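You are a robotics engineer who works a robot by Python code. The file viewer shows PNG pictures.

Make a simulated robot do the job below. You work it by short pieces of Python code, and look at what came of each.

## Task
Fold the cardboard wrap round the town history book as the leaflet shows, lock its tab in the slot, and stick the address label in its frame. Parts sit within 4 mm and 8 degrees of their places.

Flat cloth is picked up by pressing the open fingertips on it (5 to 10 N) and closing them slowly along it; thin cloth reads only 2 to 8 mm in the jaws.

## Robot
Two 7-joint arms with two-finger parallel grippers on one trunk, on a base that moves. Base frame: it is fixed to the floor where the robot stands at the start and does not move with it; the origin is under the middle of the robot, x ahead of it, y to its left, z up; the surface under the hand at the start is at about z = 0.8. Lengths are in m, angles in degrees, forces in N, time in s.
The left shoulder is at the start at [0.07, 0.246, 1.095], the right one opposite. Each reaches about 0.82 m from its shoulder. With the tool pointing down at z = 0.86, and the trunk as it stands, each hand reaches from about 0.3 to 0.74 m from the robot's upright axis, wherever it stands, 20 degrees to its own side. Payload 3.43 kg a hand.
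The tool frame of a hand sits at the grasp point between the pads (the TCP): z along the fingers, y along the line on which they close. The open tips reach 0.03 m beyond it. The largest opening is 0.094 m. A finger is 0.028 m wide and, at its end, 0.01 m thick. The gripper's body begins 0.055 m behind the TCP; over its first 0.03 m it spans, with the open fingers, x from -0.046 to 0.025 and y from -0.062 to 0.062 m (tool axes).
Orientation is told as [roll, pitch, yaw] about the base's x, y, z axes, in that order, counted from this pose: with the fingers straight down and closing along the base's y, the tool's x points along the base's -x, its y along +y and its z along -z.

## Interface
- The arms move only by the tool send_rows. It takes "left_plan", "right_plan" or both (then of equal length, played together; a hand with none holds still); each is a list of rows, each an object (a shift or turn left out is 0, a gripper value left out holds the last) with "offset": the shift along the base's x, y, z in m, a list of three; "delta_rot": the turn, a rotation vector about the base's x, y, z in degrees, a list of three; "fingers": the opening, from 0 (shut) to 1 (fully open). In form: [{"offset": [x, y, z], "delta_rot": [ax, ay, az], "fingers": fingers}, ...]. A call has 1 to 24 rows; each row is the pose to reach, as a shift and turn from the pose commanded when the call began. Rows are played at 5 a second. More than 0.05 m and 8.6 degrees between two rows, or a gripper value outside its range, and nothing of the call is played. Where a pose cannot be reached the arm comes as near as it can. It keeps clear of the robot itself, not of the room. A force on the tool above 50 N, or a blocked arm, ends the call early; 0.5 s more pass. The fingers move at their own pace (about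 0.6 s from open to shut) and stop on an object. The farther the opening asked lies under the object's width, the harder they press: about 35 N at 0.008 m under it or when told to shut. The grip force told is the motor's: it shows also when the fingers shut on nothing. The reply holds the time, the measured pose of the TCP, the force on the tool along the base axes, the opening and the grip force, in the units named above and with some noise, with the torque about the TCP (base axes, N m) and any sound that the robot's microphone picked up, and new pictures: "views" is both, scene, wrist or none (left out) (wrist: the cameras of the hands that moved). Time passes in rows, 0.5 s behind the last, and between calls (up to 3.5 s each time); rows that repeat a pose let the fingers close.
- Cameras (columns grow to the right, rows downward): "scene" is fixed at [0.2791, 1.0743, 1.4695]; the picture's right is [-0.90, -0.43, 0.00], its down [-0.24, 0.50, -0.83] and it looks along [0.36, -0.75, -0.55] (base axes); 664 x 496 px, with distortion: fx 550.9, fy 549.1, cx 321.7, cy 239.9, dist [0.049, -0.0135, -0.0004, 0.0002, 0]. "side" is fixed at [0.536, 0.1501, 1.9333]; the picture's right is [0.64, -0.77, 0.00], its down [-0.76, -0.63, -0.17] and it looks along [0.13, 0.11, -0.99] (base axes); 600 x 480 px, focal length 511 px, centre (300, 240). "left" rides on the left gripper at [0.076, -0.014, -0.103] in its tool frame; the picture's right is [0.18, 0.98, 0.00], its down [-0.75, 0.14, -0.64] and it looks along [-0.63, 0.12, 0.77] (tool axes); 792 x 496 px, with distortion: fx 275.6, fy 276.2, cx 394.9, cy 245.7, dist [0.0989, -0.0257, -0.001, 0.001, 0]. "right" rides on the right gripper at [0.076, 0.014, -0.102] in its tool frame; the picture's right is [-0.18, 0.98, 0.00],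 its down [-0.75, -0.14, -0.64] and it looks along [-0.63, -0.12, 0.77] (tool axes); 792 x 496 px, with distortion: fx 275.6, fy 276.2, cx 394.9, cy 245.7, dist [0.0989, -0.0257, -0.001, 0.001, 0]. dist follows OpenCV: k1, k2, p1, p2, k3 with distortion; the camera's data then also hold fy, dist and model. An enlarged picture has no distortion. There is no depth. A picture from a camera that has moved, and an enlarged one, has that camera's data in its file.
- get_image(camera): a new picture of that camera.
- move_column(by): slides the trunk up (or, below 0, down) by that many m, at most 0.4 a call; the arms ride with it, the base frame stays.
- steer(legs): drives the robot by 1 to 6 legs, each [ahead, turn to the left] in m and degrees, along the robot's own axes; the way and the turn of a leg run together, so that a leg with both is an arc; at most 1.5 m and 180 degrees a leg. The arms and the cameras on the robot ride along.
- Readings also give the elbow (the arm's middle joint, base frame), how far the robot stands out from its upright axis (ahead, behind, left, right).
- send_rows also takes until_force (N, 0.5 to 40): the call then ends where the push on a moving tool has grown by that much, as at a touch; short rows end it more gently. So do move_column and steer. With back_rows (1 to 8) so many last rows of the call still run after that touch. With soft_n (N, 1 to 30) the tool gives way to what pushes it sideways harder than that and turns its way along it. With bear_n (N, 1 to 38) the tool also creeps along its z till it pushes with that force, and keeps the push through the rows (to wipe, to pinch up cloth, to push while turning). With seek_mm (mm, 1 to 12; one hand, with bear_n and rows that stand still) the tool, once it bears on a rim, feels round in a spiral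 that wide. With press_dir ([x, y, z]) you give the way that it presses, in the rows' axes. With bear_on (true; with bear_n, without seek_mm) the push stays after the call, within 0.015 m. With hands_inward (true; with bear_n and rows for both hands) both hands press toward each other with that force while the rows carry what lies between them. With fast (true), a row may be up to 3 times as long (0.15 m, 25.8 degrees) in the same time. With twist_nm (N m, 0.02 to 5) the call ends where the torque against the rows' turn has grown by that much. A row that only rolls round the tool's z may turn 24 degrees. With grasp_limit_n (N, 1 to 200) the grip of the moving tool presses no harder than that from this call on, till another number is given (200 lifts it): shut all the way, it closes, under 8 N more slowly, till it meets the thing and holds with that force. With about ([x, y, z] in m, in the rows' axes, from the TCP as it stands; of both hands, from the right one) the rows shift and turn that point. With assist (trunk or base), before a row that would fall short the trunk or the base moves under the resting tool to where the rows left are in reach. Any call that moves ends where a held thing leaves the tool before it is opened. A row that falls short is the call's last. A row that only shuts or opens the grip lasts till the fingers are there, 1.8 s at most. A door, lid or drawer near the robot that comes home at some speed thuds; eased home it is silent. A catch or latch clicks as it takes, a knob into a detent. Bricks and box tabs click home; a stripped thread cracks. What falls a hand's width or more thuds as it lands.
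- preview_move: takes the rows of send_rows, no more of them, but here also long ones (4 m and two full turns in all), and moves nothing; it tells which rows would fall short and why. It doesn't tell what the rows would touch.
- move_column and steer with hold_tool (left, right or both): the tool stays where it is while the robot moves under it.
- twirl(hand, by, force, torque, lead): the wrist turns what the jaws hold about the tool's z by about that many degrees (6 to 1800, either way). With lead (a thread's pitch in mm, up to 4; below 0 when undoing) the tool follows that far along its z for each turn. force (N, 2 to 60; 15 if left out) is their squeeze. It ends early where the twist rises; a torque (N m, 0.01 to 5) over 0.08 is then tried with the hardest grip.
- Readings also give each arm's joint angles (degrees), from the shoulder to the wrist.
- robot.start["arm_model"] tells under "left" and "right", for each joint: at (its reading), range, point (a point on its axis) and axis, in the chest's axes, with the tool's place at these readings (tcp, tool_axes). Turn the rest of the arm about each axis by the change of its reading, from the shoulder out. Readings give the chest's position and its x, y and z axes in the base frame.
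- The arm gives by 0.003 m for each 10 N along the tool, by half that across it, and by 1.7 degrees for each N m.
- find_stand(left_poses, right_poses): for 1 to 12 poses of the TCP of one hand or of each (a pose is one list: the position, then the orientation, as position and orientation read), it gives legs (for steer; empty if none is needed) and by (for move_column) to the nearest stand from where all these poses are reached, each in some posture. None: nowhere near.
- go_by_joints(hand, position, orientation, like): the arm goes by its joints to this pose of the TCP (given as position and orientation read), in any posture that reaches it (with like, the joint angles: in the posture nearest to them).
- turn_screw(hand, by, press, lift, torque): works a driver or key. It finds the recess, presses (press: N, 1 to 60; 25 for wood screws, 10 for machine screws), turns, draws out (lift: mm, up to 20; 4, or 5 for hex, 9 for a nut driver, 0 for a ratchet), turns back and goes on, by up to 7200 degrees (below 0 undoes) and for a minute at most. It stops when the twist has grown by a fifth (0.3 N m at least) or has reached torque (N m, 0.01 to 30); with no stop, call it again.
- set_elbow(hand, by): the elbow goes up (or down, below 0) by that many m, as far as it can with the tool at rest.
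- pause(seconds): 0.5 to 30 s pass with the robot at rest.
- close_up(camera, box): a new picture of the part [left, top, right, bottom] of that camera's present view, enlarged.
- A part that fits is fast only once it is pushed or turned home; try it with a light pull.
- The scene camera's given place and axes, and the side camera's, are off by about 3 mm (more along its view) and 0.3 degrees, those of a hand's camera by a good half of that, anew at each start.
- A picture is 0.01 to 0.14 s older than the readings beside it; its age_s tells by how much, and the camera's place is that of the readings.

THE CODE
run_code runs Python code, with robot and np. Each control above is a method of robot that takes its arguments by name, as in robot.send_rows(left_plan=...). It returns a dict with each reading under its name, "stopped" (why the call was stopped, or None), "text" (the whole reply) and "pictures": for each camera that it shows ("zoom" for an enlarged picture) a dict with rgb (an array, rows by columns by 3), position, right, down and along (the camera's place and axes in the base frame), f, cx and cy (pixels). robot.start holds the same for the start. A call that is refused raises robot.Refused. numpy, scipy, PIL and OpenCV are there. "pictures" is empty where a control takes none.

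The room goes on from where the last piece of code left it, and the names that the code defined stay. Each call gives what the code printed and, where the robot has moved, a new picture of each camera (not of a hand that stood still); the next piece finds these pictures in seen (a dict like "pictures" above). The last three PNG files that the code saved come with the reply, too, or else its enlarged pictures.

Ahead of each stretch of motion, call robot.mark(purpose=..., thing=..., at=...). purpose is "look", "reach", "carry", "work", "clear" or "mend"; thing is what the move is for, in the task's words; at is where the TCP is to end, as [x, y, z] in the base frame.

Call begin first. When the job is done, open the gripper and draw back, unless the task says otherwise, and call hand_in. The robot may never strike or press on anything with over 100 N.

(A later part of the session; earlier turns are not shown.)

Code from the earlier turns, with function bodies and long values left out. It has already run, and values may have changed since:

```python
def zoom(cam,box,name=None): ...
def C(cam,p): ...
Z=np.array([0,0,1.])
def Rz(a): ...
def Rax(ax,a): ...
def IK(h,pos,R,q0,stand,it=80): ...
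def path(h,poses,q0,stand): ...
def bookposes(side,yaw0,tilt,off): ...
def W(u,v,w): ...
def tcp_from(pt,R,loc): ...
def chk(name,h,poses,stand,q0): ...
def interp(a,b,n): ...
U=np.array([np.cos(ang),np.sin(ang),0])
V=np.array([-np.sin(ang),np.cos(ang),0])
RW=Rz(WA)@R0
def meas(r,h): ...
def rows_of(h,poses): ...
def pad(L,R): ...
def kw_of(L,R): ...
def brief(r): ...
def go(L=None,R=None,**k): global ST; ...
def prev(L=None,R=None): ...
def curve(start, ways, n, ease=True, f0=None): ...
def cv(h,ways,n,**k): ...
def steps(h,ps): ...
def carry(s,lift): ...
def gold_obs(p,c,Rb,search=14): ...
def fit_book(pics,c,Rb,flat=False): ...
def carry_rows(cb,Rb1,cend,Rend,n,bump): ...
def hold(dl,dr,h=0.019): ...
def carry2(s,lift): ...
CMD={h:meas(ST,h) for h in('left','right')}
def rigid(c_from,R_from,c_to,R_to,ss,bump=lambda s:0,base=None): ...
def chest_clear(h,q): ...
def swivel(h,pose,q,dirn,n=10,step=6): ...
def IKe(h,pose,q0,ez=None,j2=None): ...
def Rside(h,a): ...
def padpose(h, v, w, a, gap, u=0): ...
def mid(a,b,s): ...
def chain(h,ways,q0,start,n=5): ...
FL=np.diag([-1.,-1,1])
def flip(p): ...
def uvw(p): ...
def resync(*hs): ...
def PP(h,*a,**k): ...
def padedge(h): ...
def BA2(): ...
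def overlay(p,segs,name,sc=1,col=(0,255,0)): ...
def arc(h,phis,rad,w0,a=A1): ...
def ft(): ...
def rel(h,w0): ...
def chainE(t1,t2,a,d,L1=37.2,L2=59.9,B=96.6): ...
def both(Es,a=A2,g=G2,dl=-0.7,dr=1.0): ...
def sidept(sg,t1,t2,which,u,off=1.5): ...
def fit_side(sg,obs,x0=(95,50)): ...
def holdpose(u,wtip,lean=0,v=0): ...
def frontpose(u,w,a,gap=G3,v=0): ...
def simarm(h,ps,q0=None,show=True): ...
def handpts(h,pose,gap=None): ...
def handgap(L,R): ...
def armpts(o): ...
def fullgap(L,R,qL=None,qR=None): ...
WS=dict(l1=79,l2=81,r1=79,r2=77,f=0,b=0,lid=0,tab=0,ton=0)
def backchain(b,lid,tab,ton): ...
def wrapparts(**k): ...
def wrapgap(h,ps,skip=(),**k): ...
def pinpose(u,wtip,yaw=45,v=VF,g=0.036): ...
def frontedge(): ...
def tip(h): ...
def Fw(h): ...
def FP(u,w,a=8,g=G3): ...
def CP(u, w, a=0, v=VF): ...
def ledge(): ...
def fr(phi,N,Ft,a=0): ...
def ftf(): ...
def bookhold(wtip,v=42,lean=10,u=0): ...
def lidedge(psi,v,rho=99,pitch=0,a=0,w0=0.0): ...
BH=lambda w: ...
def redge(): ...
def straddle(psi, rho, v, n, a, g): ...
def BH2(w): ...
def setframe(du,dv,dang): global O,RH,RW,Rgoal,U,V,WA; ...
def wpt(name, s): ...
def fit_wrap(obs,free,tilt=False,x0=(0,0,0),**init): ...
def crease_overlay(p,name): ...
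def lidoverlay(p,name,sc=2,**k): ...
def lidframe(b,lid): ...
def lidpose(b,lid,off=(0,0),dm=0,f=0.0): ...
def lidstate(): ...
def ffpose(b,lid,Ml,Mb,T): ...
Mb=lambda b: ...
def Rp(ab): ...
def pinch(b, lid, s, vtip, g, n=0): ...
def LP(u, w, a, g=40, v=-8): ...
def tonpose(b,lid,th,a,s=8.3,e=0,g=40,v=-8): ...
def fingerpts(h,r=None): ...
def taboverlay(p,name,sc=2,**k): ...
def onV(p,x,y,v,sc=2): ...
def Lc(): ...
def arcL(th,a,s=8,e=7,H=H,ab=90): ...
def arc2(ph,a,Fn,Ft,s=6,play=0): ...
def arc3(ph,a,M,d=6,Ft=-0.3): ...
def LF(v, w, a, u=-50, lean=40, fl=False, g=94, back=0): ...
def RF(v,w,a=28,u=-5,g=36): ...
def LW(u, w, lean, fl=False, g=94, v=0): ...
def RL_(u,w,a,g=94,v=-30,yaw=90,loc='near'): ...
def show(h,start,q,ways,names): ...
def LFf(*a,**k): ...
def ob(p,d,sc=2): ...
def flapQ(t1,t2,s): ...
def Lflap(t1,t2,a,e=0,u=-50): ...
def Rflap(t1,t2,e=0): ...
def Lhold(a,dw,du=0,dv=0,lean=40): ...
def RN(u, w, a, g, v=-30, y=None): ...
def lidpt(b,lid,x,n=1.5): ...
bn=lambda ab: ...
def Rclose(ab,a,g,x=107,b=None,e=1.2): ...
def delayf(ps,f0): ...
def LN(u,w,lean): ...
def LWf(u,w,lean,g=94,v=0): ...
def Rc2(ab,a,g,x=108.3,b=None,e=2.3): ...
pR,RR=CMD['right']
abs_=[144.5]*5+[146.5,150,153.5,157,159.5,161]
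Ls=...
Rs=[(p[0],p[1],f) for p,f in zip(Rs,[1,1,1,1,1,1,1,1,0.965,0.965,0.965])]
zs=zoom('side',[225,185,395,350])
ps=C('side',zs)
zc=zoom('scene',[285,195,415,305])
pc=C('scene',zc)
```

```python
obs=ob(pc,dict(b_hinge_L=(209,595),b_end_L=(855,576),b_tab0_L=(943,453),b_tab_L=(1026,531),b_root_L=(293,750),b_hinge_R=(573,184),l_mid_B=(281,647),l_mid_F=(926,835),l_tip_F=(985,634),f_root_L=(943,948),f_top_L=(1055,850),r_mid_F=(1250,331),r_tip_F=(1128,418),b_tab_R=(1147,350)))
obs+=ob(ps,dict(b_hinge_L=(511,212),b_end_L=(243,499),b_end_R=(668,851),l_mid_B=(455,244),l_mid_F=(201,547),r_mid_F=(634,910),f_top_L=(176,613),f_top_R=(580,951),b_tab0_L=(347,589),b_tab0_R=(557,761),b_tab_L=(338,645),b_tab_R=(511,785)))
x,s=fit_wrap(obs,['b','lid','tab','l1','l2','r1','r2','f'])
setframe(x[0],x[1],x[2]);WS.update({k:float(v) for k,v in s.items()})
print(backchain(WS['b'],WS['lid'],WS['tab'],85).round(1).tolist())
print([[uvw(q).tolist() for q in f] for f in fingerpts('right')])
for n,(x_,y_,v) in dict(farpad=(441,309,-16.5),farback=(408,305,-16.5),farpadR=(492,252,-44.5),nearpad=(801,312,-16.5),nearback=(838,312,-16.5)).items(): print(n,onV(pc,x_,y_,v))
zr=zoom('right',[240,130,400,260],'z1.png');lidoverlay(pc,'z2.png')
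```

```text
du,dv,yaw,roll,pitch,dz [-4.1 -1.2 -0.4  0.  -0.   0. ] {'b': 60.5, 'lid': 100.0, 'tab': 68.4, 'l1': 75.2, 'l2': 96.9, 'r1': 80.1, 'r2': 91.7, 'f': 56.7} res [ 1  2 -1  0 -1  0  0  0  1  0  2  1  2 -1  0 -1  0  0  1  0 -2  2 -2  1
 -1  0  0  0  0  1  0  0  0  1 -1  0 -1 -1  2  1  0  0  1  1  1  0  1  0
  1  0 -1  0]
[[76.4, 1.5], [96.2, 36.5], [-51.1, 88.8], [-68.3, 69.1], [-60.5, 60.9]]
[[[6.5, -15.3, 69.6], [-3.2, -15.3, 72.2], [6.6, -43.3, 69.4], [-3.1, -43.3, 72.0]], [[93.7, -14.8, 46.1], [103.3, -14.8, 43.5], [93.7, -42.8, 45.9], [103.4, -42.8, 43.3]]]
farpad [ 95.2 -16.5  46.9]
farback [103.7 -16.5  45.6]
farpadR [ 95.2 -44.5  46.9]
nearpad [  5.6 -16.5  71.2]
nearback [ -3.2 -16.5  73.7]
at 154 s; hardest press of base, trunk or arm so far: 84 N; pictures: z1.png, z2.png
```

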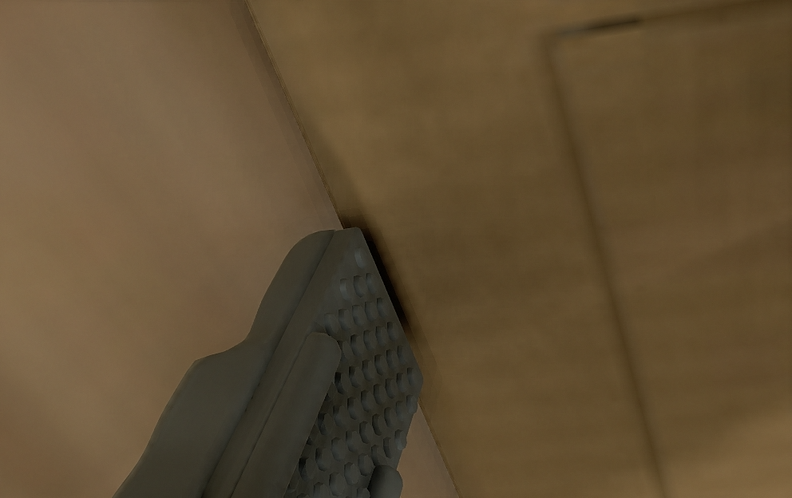

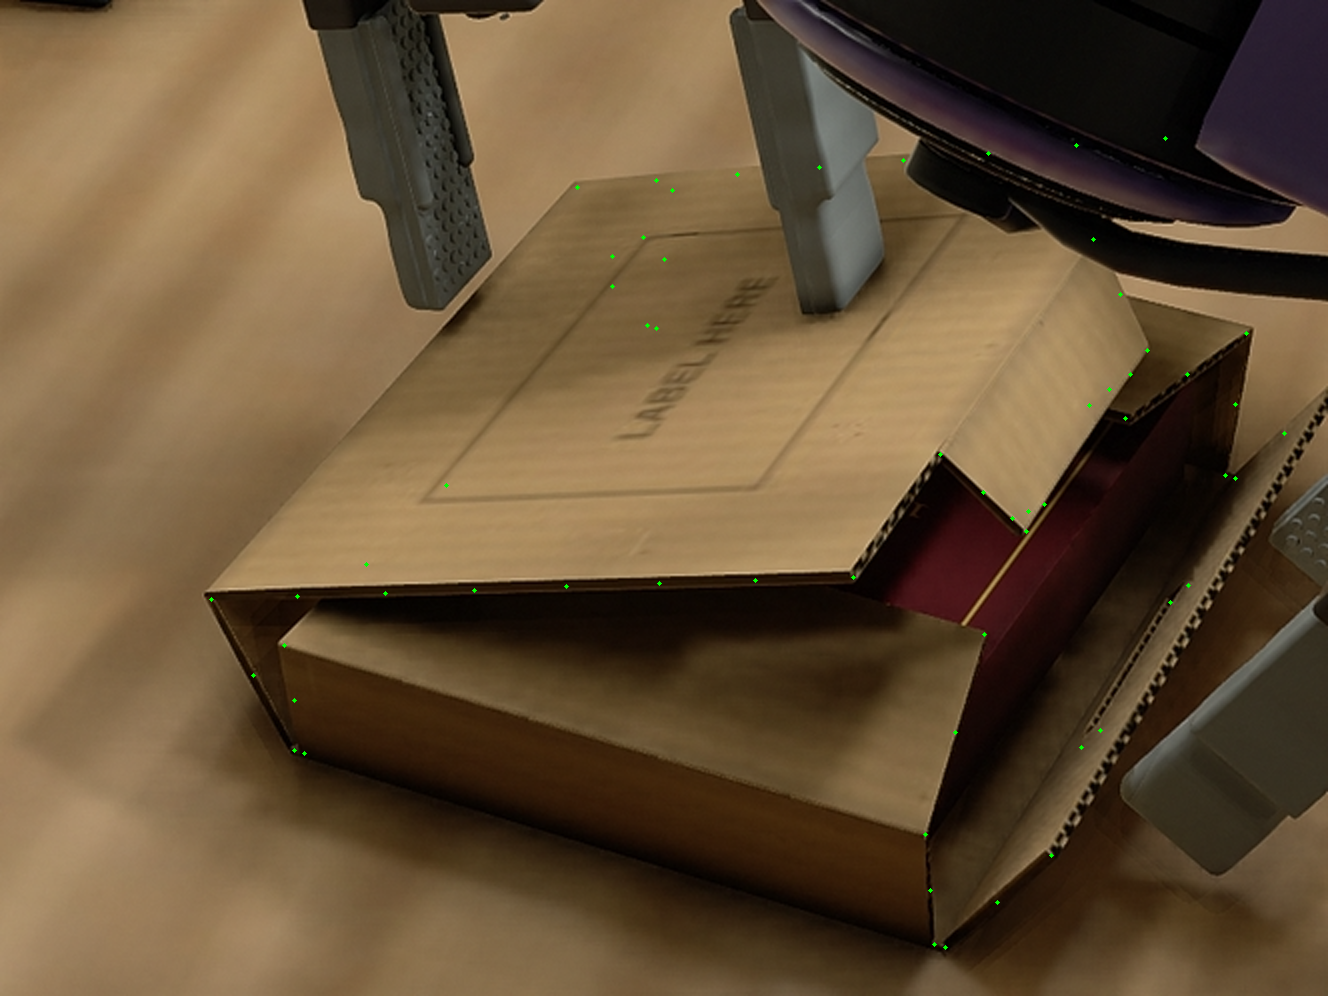

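```python
def Ranc(b,lam,N,Hh,g=90.7,x=5,v=-29,off=(0.7,-2.4)):
    q=lidpt(b,180-lam-b,x);p=RN(q[0]-off[0]-Hh/2,q[1]-off[1]-N/2.2,-lam,g,v=v,y=-g/2);return (p[0],p[1],0.965)
def Lwall(f,lean,r=26,extra=0):
    fr_=np.radians(f);M=max(0,0.18*(f-56)/50);e=M/0.0275*0.45+1+extra
    q=np.array([-76.4-r*np.cos(fr_),1.5+r*np.sin(fr_)])+(e-1.5)*np.array([np.sin(fr_),np.cos(fr_)])
    return LWf(q[0]+0.7,q[1]-1.8,lean,v=0.8)
pR,RR=CMD['right'];print(uvw(pR+RR@np.array([0,-0.0453,0.03])),uvw(pR))
Rs=[Ranc(60.5,16.5,-9,1.5),Ranc(60.5,16.5,0,2),Ranc(61,16.5,5,2.8),Ranc(61,16.5,6.5,3),Ranc(61.5,16.5,6.5,3.3),Ranc(63,16.5,7,4),Ranc(66,16.5,7.5,4.8),Ranc(70,16.5,8.5,5.6),Ranc(74.5,16.5,9.5,6.2),Ranc(79,16.5,11,6.4),Ranc(83,16.5,12.5,6.3),Ranc(86.5,16.5,13.5,6.2),Ranc(88.5,16.5,14,6.2)]
Ls=[Lwall(56.7,32,extra=-4.5),Lwall(56.7,32,extra=-1),Lwall(61,33),Lwall(67,34),Lwall(73,35.5),Lwall(79,37),Lwall(84,38.5),Lwall(87,39.5),Lwall(89,40)]
print([uvw(p[0]).tolist() for p in Rs]);print(steps('left',Ls),steps('right',Rs));fullgap(Ls,Rs);prev(Ls,Rs)
print([round(handpts('left',p)[:,2].min()-0.8,4) for p in Ls])
```

```text
[ 92.3 -28.1  48.7] [ 56.3 -28.4  89.4]
[[55.4, -29.0, 87.5], [55.2, -29.0, 83.4], [54.5, -29.0, 81.3], [54.4, -29.0, 80.6], [53.9, -29.0, 80.8], [52.6, -29.0, 81.0], [50.3, -29.0, 81.7], [47.3, -29.0, 82.3], [44.0, -29.0, 82.8], [40.8, -29.0, 82.9], [38.1, -29.0, 82.6], [35.7, -29.0, 82.4], [34.3, -29.0, 82.2]]
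(np.float64(0.0035), np.float64(1.5)) (np.float64(0.0041), np.float64(1.6))
left chest 0.04 err 0.0001 [108.   4.  59. 116.  29.  91. 100.] elbow [0.45 0.48 1.17] wrist [0.38 0.21 0.99]
right chest 0.036 err 0.0001 [  94.    6.   76.   52.  -30. -116.  -13.] elbow [ 0.42 -0.01  1.11] wrist [0.69 0.18 1.06]
gap [84, 82, 83, 83, 86, 82, 78, 75, 72, 69, 67, 65, 64]
every row is in reach
[np.float64(0.0039), np.float64(0.0058), np.float64(0.0071), np.float64(0.008), np.float64(0.0085), np.float64(0.0085), np.float64(0.0082), np.float64(0.0079), np.float64(0.0077)]
at 154 s; hardest press of base, trunk or arm so far: 84 N; pictures: scene, side
```

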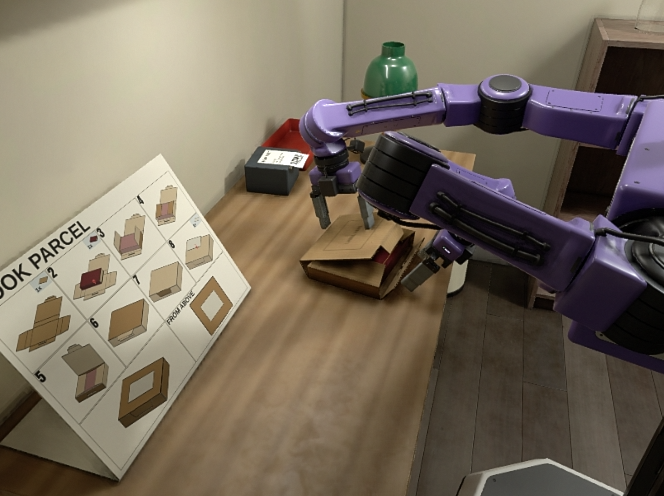

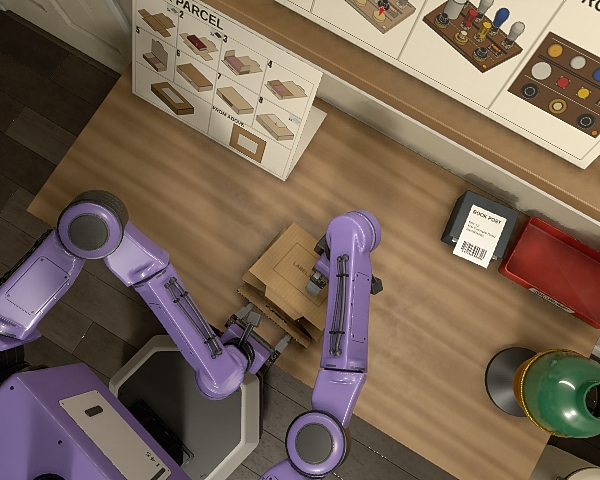

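```python
R1=[Ranc(60.5,15.5,-13,1.2),Ranc(60.5,16,-9,1.5),Ranc(60.5,16.5,-4,1.8),Ranc(60.5,16.5,0,2),Ranc(61,16.5,3,2.5),Ranc(61.5,16.5,5.5,3),Ranc(62.5,16.5,6.5,3.5),Ranc(63.5,16.5,7,4),Ranc(64.5,16.5,7,4.4)]
robot.mark(purpose='work',thing='cardboard wrap front wall',at=[float(x) for x in Ls[-1][0]])
r=go(Ls,R1);print(Fw('left'),Fw('right'))
WS.update(b=64.5,lid=180-16-64.5,f=89)
zs=zoom('side',[225,185,395,350]);ps=C('side',zs);zc=zoom('scene',[285,195,415,305]);pc=C('scene',zc)
lidoverlay(ps,'z1.png');lidoverlay(pc,'z2.png')
print([[uvw(q).tolist() for q in f] for f in fingerpts('right')]);print([[uvw(q).tolist() for q in f] for f in fingerpts('left')])
```

```text
t 156.2 stopped None
left [0.4955 0.2135 0.8416] [0.0, 39.9, 180.0] err mm [-4.4  2.   1.9] deg 0.1 F [-4.1, 0.7, -0.9] M [0.02, 0.06, 0.01] gap 0.0929 0.1 q [108.0, 3.6, 59.2, 116.7, 29.5, 91.3, 100.6]
right [0.658  0.1798 0.8828] [15.8, -0.2, 90.1] err mm [ 2.  -1.7  1.3] deg 0.7 F [4.0, 0.1, 5.2] M [-0.01, -0.22, 0.02] gap 0.0908 0.9 q [91.6, 2.0, 78.3, 42.1, -31.0, -118.9, -15.5]
  > left joints allow a turn about the tool's z of: [140.0, -170.0]
  > right joints allow a turn about the tool's z of: [210.0, -170.0]
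  > hardest press of base, trunk or arm so far: 84 N
  > stops so far: 1
[-4.1  0.7 -0.9] [4.  0.1 5.2]
[[[1.5, -16.8, 66.3], [-8.1, -16.9, 69.1], [1.6, -44.8, 66.2], [-8.0, -44.9, 69.0]], [[88.9, -16.5, 41.6], [98.5, -16.4, 38.9], [89.0, -44.5, 41.5], [98.6, -44.4, 38.8]]]
[[[-100.5, -43.7, 9.6], [-100.5, -53.7, 9.6], [-79.1, -43.6, 27.6], [-79.1, -53.6, 27.6]], [[-100.7, 49.2, 9.6], [-100.7, 59.2, 9.6], [-79.2, 49.3, 27.6], [-79.2, 59.3, 27.6]]]
at 156 s; hardest press of base, trunk or arm so far: 84 N; pictures: scene, right, left, side, z1.png, z2.png
```

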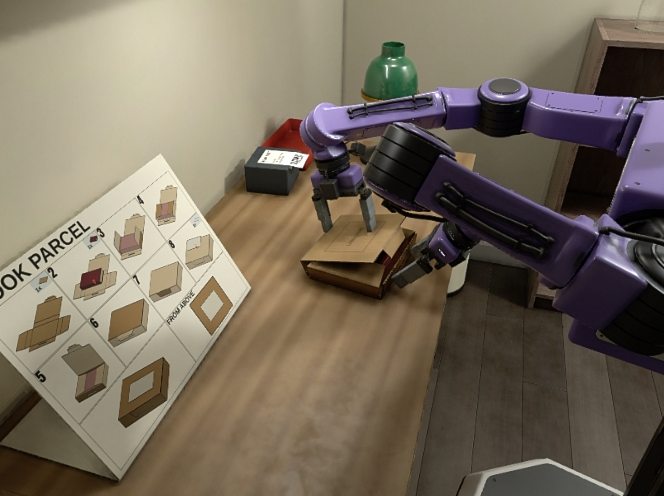

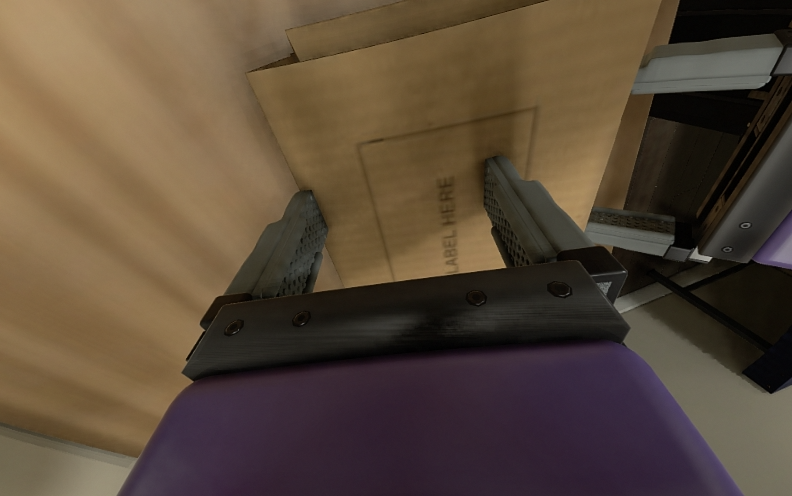

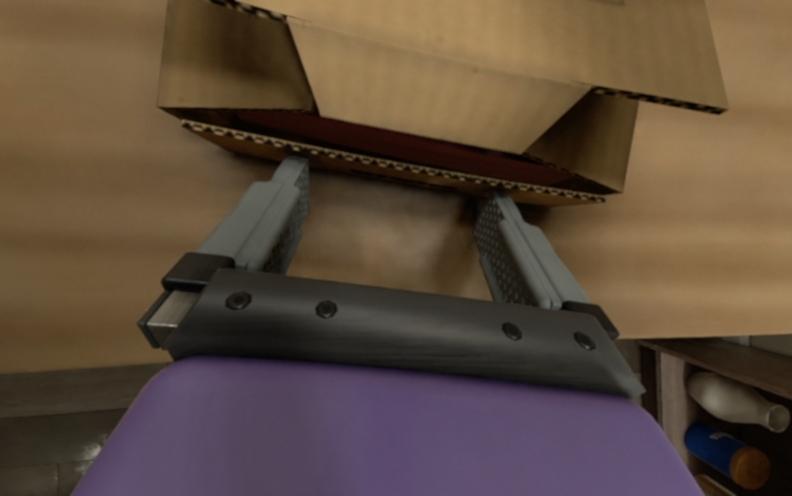

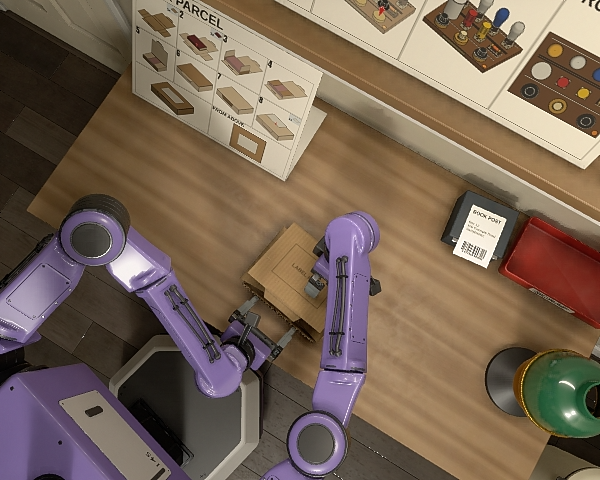

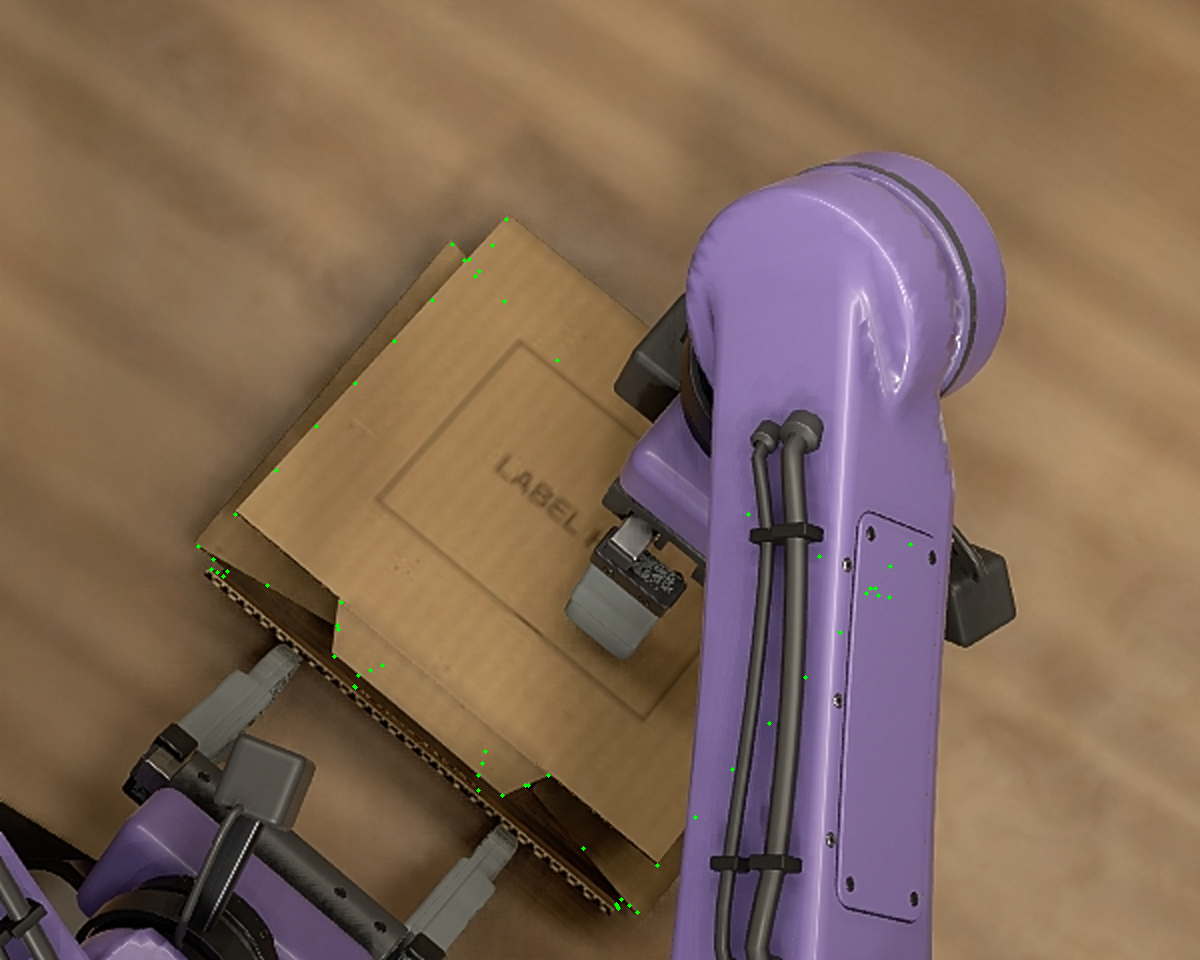

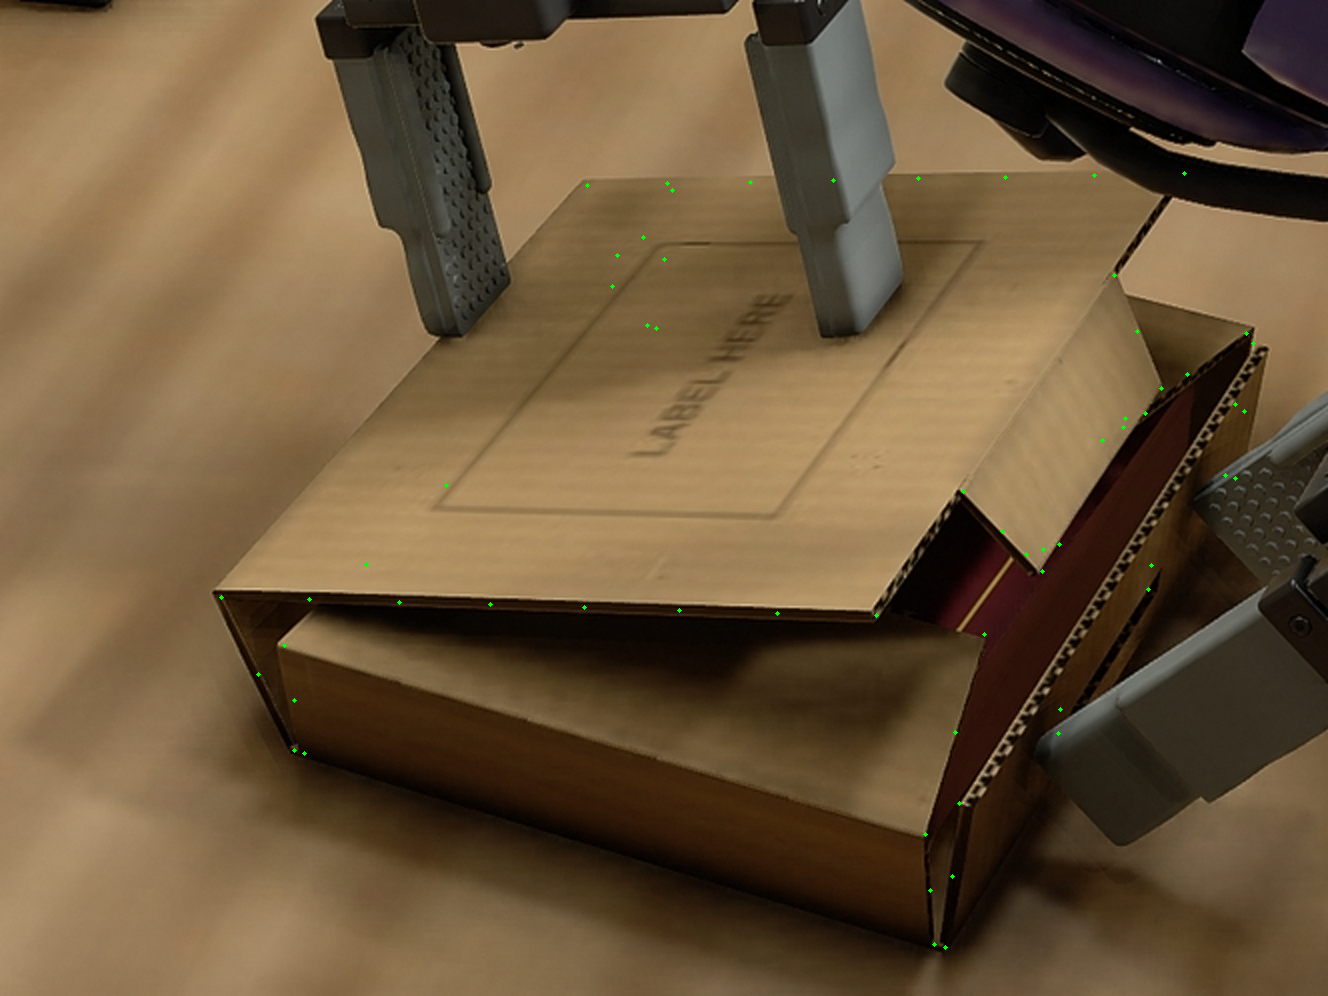

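```python
R2=[Ranc(b,16.8,N+3,Hh,off=(0.2,-2.4)) for b,N,Hh in((66.5,7.5,4.8),(70,8.5,5.6),(74.5,9.5,6.2),(79,11,6.4),(83,12.5,6.3),(86.5,13.5,6.2),(88.5,14,6.2))]
L2=[Lwall(89,40,extra=e) for e in(0.5,1.0,1.2)]
robot.mark(purpose='work',thing='cardboard wrap lid',at=[float(x) for x in R2[-1][0]])
r=go(L2,R2);print(Fw('left'),Fw('right'))
WS.update(b=88.5,lid=180-15.5-88.5,f=89)
zs=zoom('side',[225,185,395,350]);ps=C('side',zs);zc=zoom('scene',[285,195,415,305]);pc=C('scene',zc)
lidoverlay(ps,'z1.png');lidoverlay(pc,'z2.png')
print([[uvw(q).tolist() for q in f] for f in fingerpts('right')]);print([[uvw(q).tolist() for q in f] for f in fingerpts('left')])
```

```text
t 157.9 stopped None
left [0.4966 0.2106 0.8413] [0.0, 40.0, 179.9] err mm [-4.5 -0.9  1.6] deg 0.0 F [-4.6, 0.1, -0.5] M [-0.01, 0.05, 0.01] gap 0.0929 0.1 q [107.9, 3.5, 59.1, 116.5, 29.5, 91.2, 100.5]
right [0.6431 0.1805 0.8847] [15.1, -0.2, 90.0] err mm [ 3.5 -1.   3.6] deg 1.7 F [7.6, -1.2, 14.0] M [-0.07, -0.76, 0.07] gap 0.0911 1.7 q [93.1, 6.6, 77.7, 51.5, -31.8, -115.8, -12.7]
  > left joints allow a turn about the tool's z of: [140.0, -170.0]
  > right joints allow a turn about the tool's z of: [220.0, -190.0]
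  > hardest press of base, trunk or arm so far: 84 N
  > stops so far: 1
[-4.6  0.1 -0.5] [ 7.6 -1.2 14. ]
[[[-13.3, -16.0, 67.7], [-22.9, -16.1, 70.3], [-13.2, -44.0, 67.6], [-22.9, -44.1, 70.2]], [[74.7, -15.9, 43.9], [84.3, -15.8, 41.3], [74.7, -43.9, 43.8], [84.4, -43.8, 41.2]]]
[[[-99.5, -46.6, 9.3], [-99.5, -56.6, 9.3], [-78.0, -46.6, 27.3], [-78.0, -56.6, 27.3]], [[-99.4, 46.3, 9.3], [-99.4, 56.3, 9.3], [-78.0, 46.3, 27.3], [-78.0, 56.3, 27.3]]]
at 158 s; hardest press of base, trunk or arm so far: 84 N; pictures: scene, right, side, z1.png, z2.png
```

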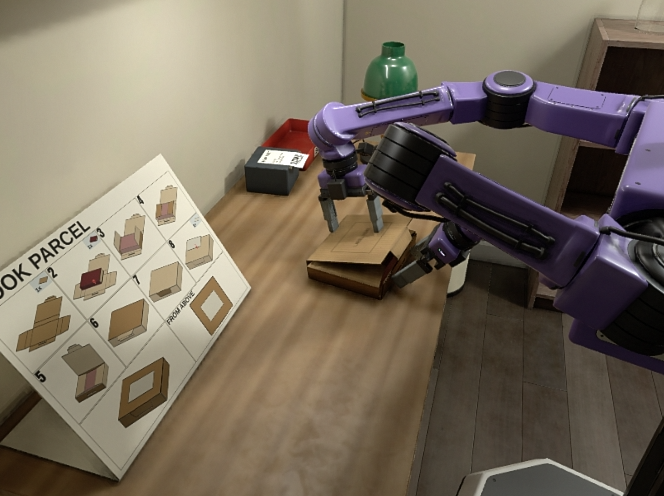

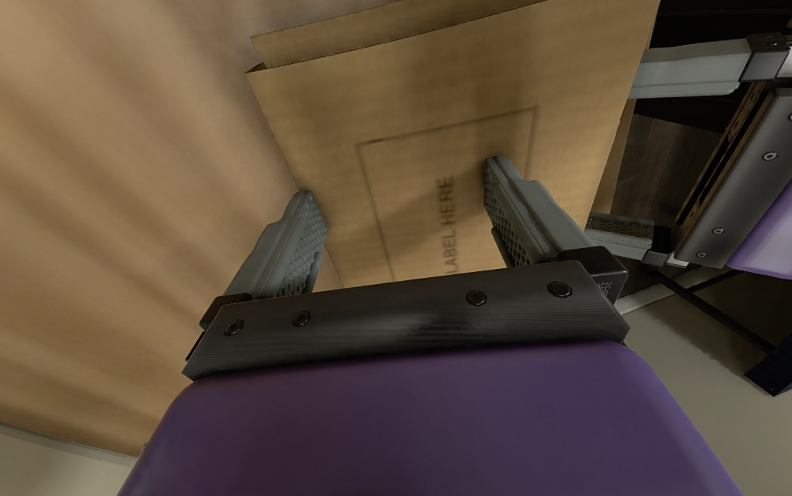

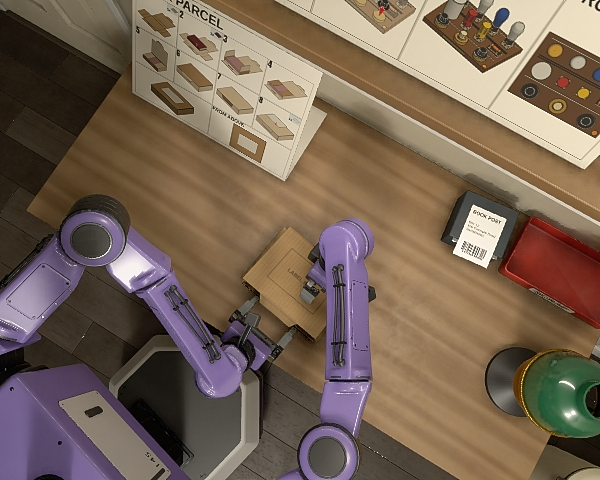

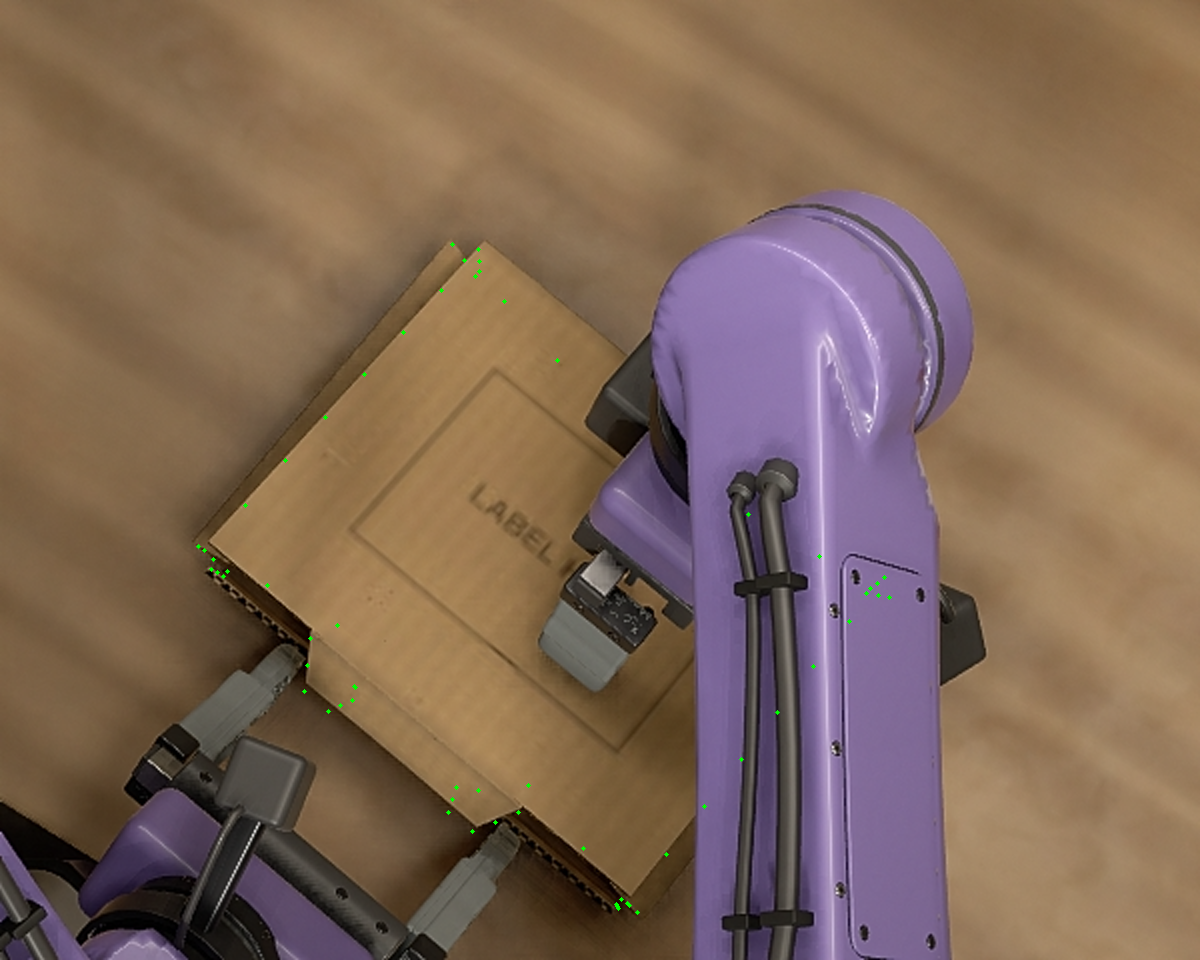

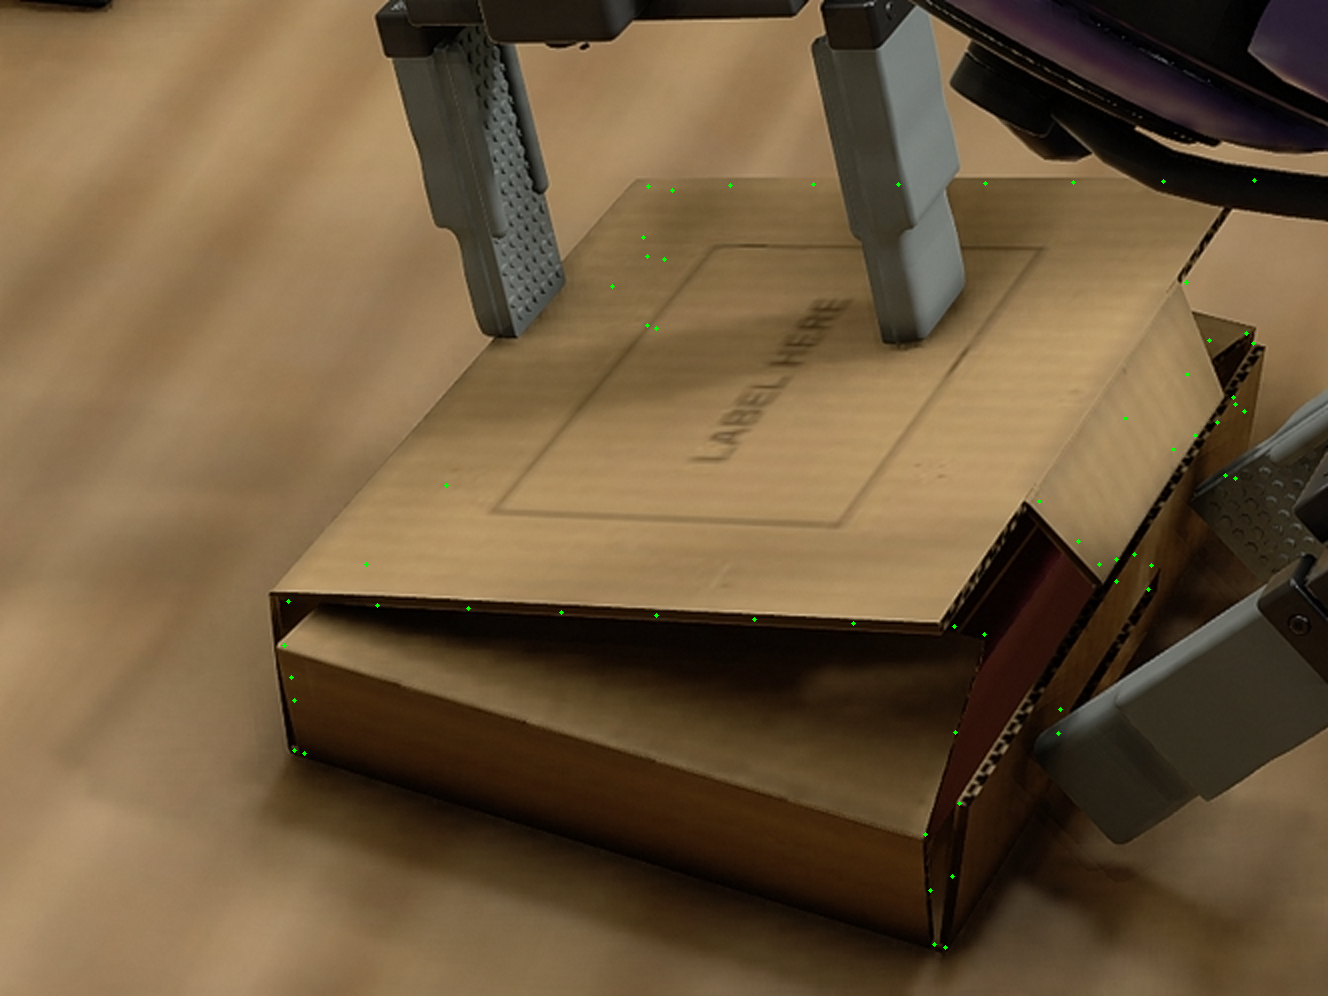

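```python
pR,RR=CMD['right'];locR=np.array([0,-0.0453-0.002,0.03]);pivR=pR+RR@locR;print(uvw(pivR))
def Rtilt(lam,du=0,dw=0):
    R_=Rax(V,lam)@Rz(90)@RW;return (tcp_from(pivR+(U*du+Z*dw)/1000,R_,locR),R_,0.965)
R3=[Rtilt(*x) for x in((16.8,-2),(16.2,-3.8),(14.5,-4.2),(12,-4.2),(9.5,-4.1),(7.2,-4),(5.8,-3.9))]
L3=[Lwall(89,40,extra=e) for e in(2.2,3.0)]
fullgap(L3,R3)
robot.mark(purpose='work',thing='cardboard wrap lid',at=[float(x) for x in R3[-1][0]])
r=go(L3,R3);print(Fw('left'),Fw('right'))
WS.update(b=90,lid=180-4.3-90,f=90.5)
zc=zoom('scene',[285,195,415,305]);pc=C('scene',zc);lidoverlay(pc,'z1.png')
zc2=zoom('scene',[370,245,420,300],'z2.png');pc2=C('scene',zc2)
zl=zoom('left',[270,90,540,260],'z3.png');pl=C('left',zl)
print([[uvw(q).tolist() for q in f] for f in fingerpts('right')]);print([[uvw(q).tolist() for q in f] for f in fingerpts('left')])
```

```text
[ 71.7 -29.   38.7]
left chest 0.04 err 0.0001 [108.   4.  59. 116.  29.  91. 100.] elbow [0.45 0.48 1.17] wrist [0.38 0.21 0.99]
right chest 0.046 err 0.0001 [  95.   15.   77.   71.  -46. -102.  -10.] elbow [ 0.41 -0.05  1.11] wrist [0.65 0.18 1.06]
gap [61, 58, 55, 51, 48, 45, 44]
t 159.8 stopped None
left [0.4973 0.2115 0.8414] [0.0, 40.1, 179.9] err mm [-5.6 -0.   1.6] deg 0.1 F [-4.7, -0.5, 0.3] M [-0.03, 0.07, -0.05] gap 0.0929 0.0 q [107.9, 3.7, 59.2, 116.2, 29.6, 91.0, 100.2]
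right [0.6296 0.1806 0.8775] [4.5, -0.2, 89.8] err mm [ 1.3 -1.   4.2] deg 1.3 F [1.2, -0.5, 10.2] M [-0.06, -0.5, -0.06] gap 0.0906 0.2 q [95.0, 15.7, 77.3, 71.3, -46.9, -100.8, -9.8]
  > left joints allow a turn about the tool's z of: [140.0, -170.0]
  > right joints allow a turn about the tool's z of: [220.0, -180.0]
  > hardest press of base, trunk or arm so far: 84 N
  > stops so far: 1
[-4.7 -0.5  0.3] [ 1.2 -0.5 10.2]
[[[-22.5, -15.8, 51.2], [-32.4, -15.7, 52.0], [-22.5, -43.8, 51.1], [-32.5, -43.7, 51.9]], [[67.9, -15.9, 44.1], [77.8, -16.0, 43.3], [67.8, -43.9, 44.0], [77.8, -44.0, 43.2]]]
[[[-98.7, -45.7, 9.4], [-98.7, -55.7, 9.4], [-77.3, -45.7, 27.5], [-77.3, -55.7, 27.5]], [[-98.7, 47.2, 9.4], [-98.7, 57.2, 9.4], [-77.3, 47.2, 27.5], [-77.2, 57.2, 27.5]]]
at 160 s; hardest press of base, trunk or arm so far: 84 N; pictures: scene, right, side, z1.png, z2.png, z3.png
```

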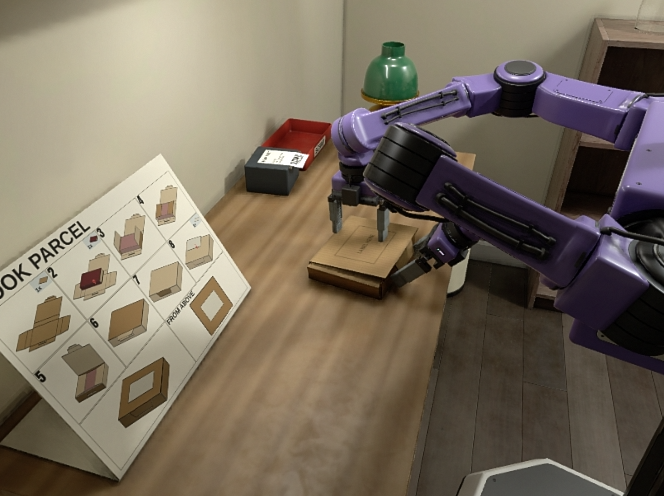

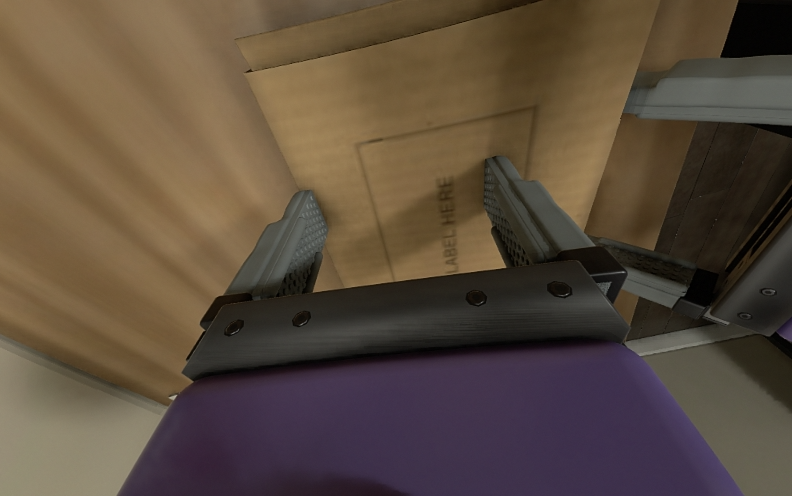

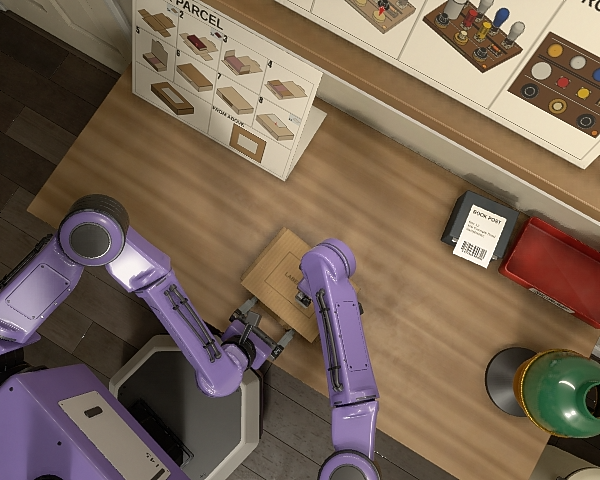

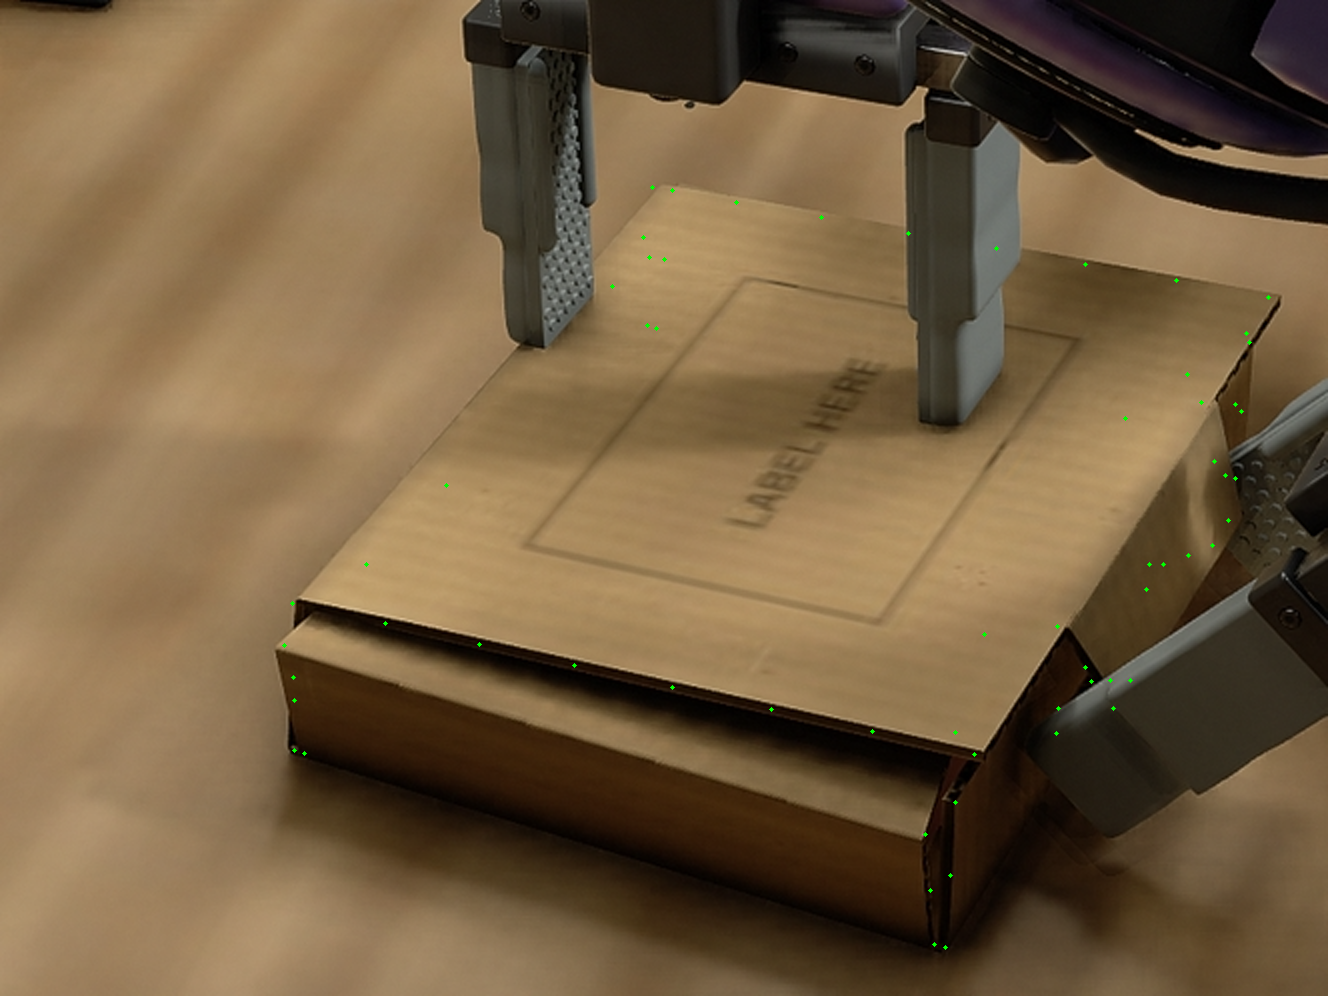

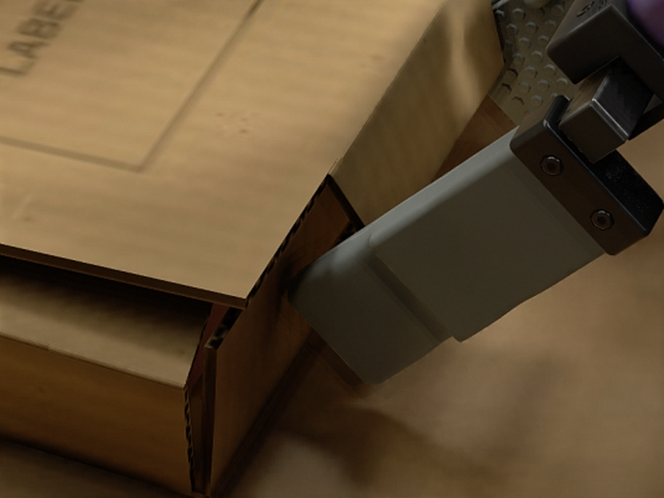

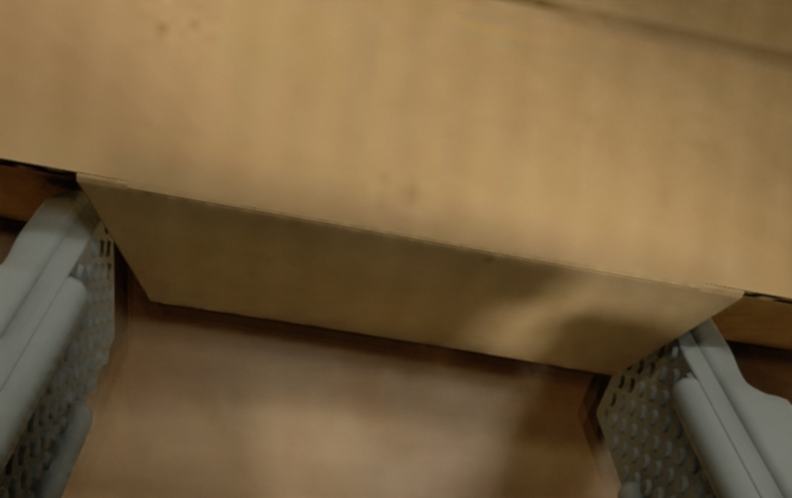

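```python
obs=ob(pc,dict(b_hinge_L=(297,602),b_end_L=(984,756),b_end_R=(1280,298),b_tab0_L=(1068,630),b_tab0_R=(1215,403),b_root_L=(291,749),b_hinge_R=(663,186),l_mid_B=(278,651),l_mid_F=(921,839),f_root_L=(941,947),f_top_L=(946,799),b_tab_R=(1240,521)))
zs=zoom('side',[225,205,375,350]);ps=C('side',zs)
x,s=fit_wrap(obs,['b','lid','tab','l1','f'],l2=100)
lidoverlay(ps,'z1.png',**s)
zc3=zoom('scene',[376,266,398,300],'z2.png');pc3=C('scene',zc3)
zr=zoom('right',[190,0,700,260],'z3.png')
print(backchain(s['b'],s['lid'],s['tab'],85).round(1).tolist())
```

```text
du,dv,yaw,roll,pitch,dz [ 0.3 -0.3 -0.2 -0.  -0.   0. ] {'b': 93.9, 'lid': 81.7, 'tab': 67.7, 'l1': 72.3, 'f': 92.3} res [ 2  1  0  0  0  0 -1 -1 -2  0  1  0  0  1  0 -1 -1  0  0  0  0  0  0  0]
[[76.4, 1.5], [73.7, 41.6], [-82.1, 53.7], [-93.9, 30.3], [-84.3, 24.3]]
at 160 s; hardest press of base, trunk or arm so far: 84 N; pictures: z1.png, z2.png, z3.png
```

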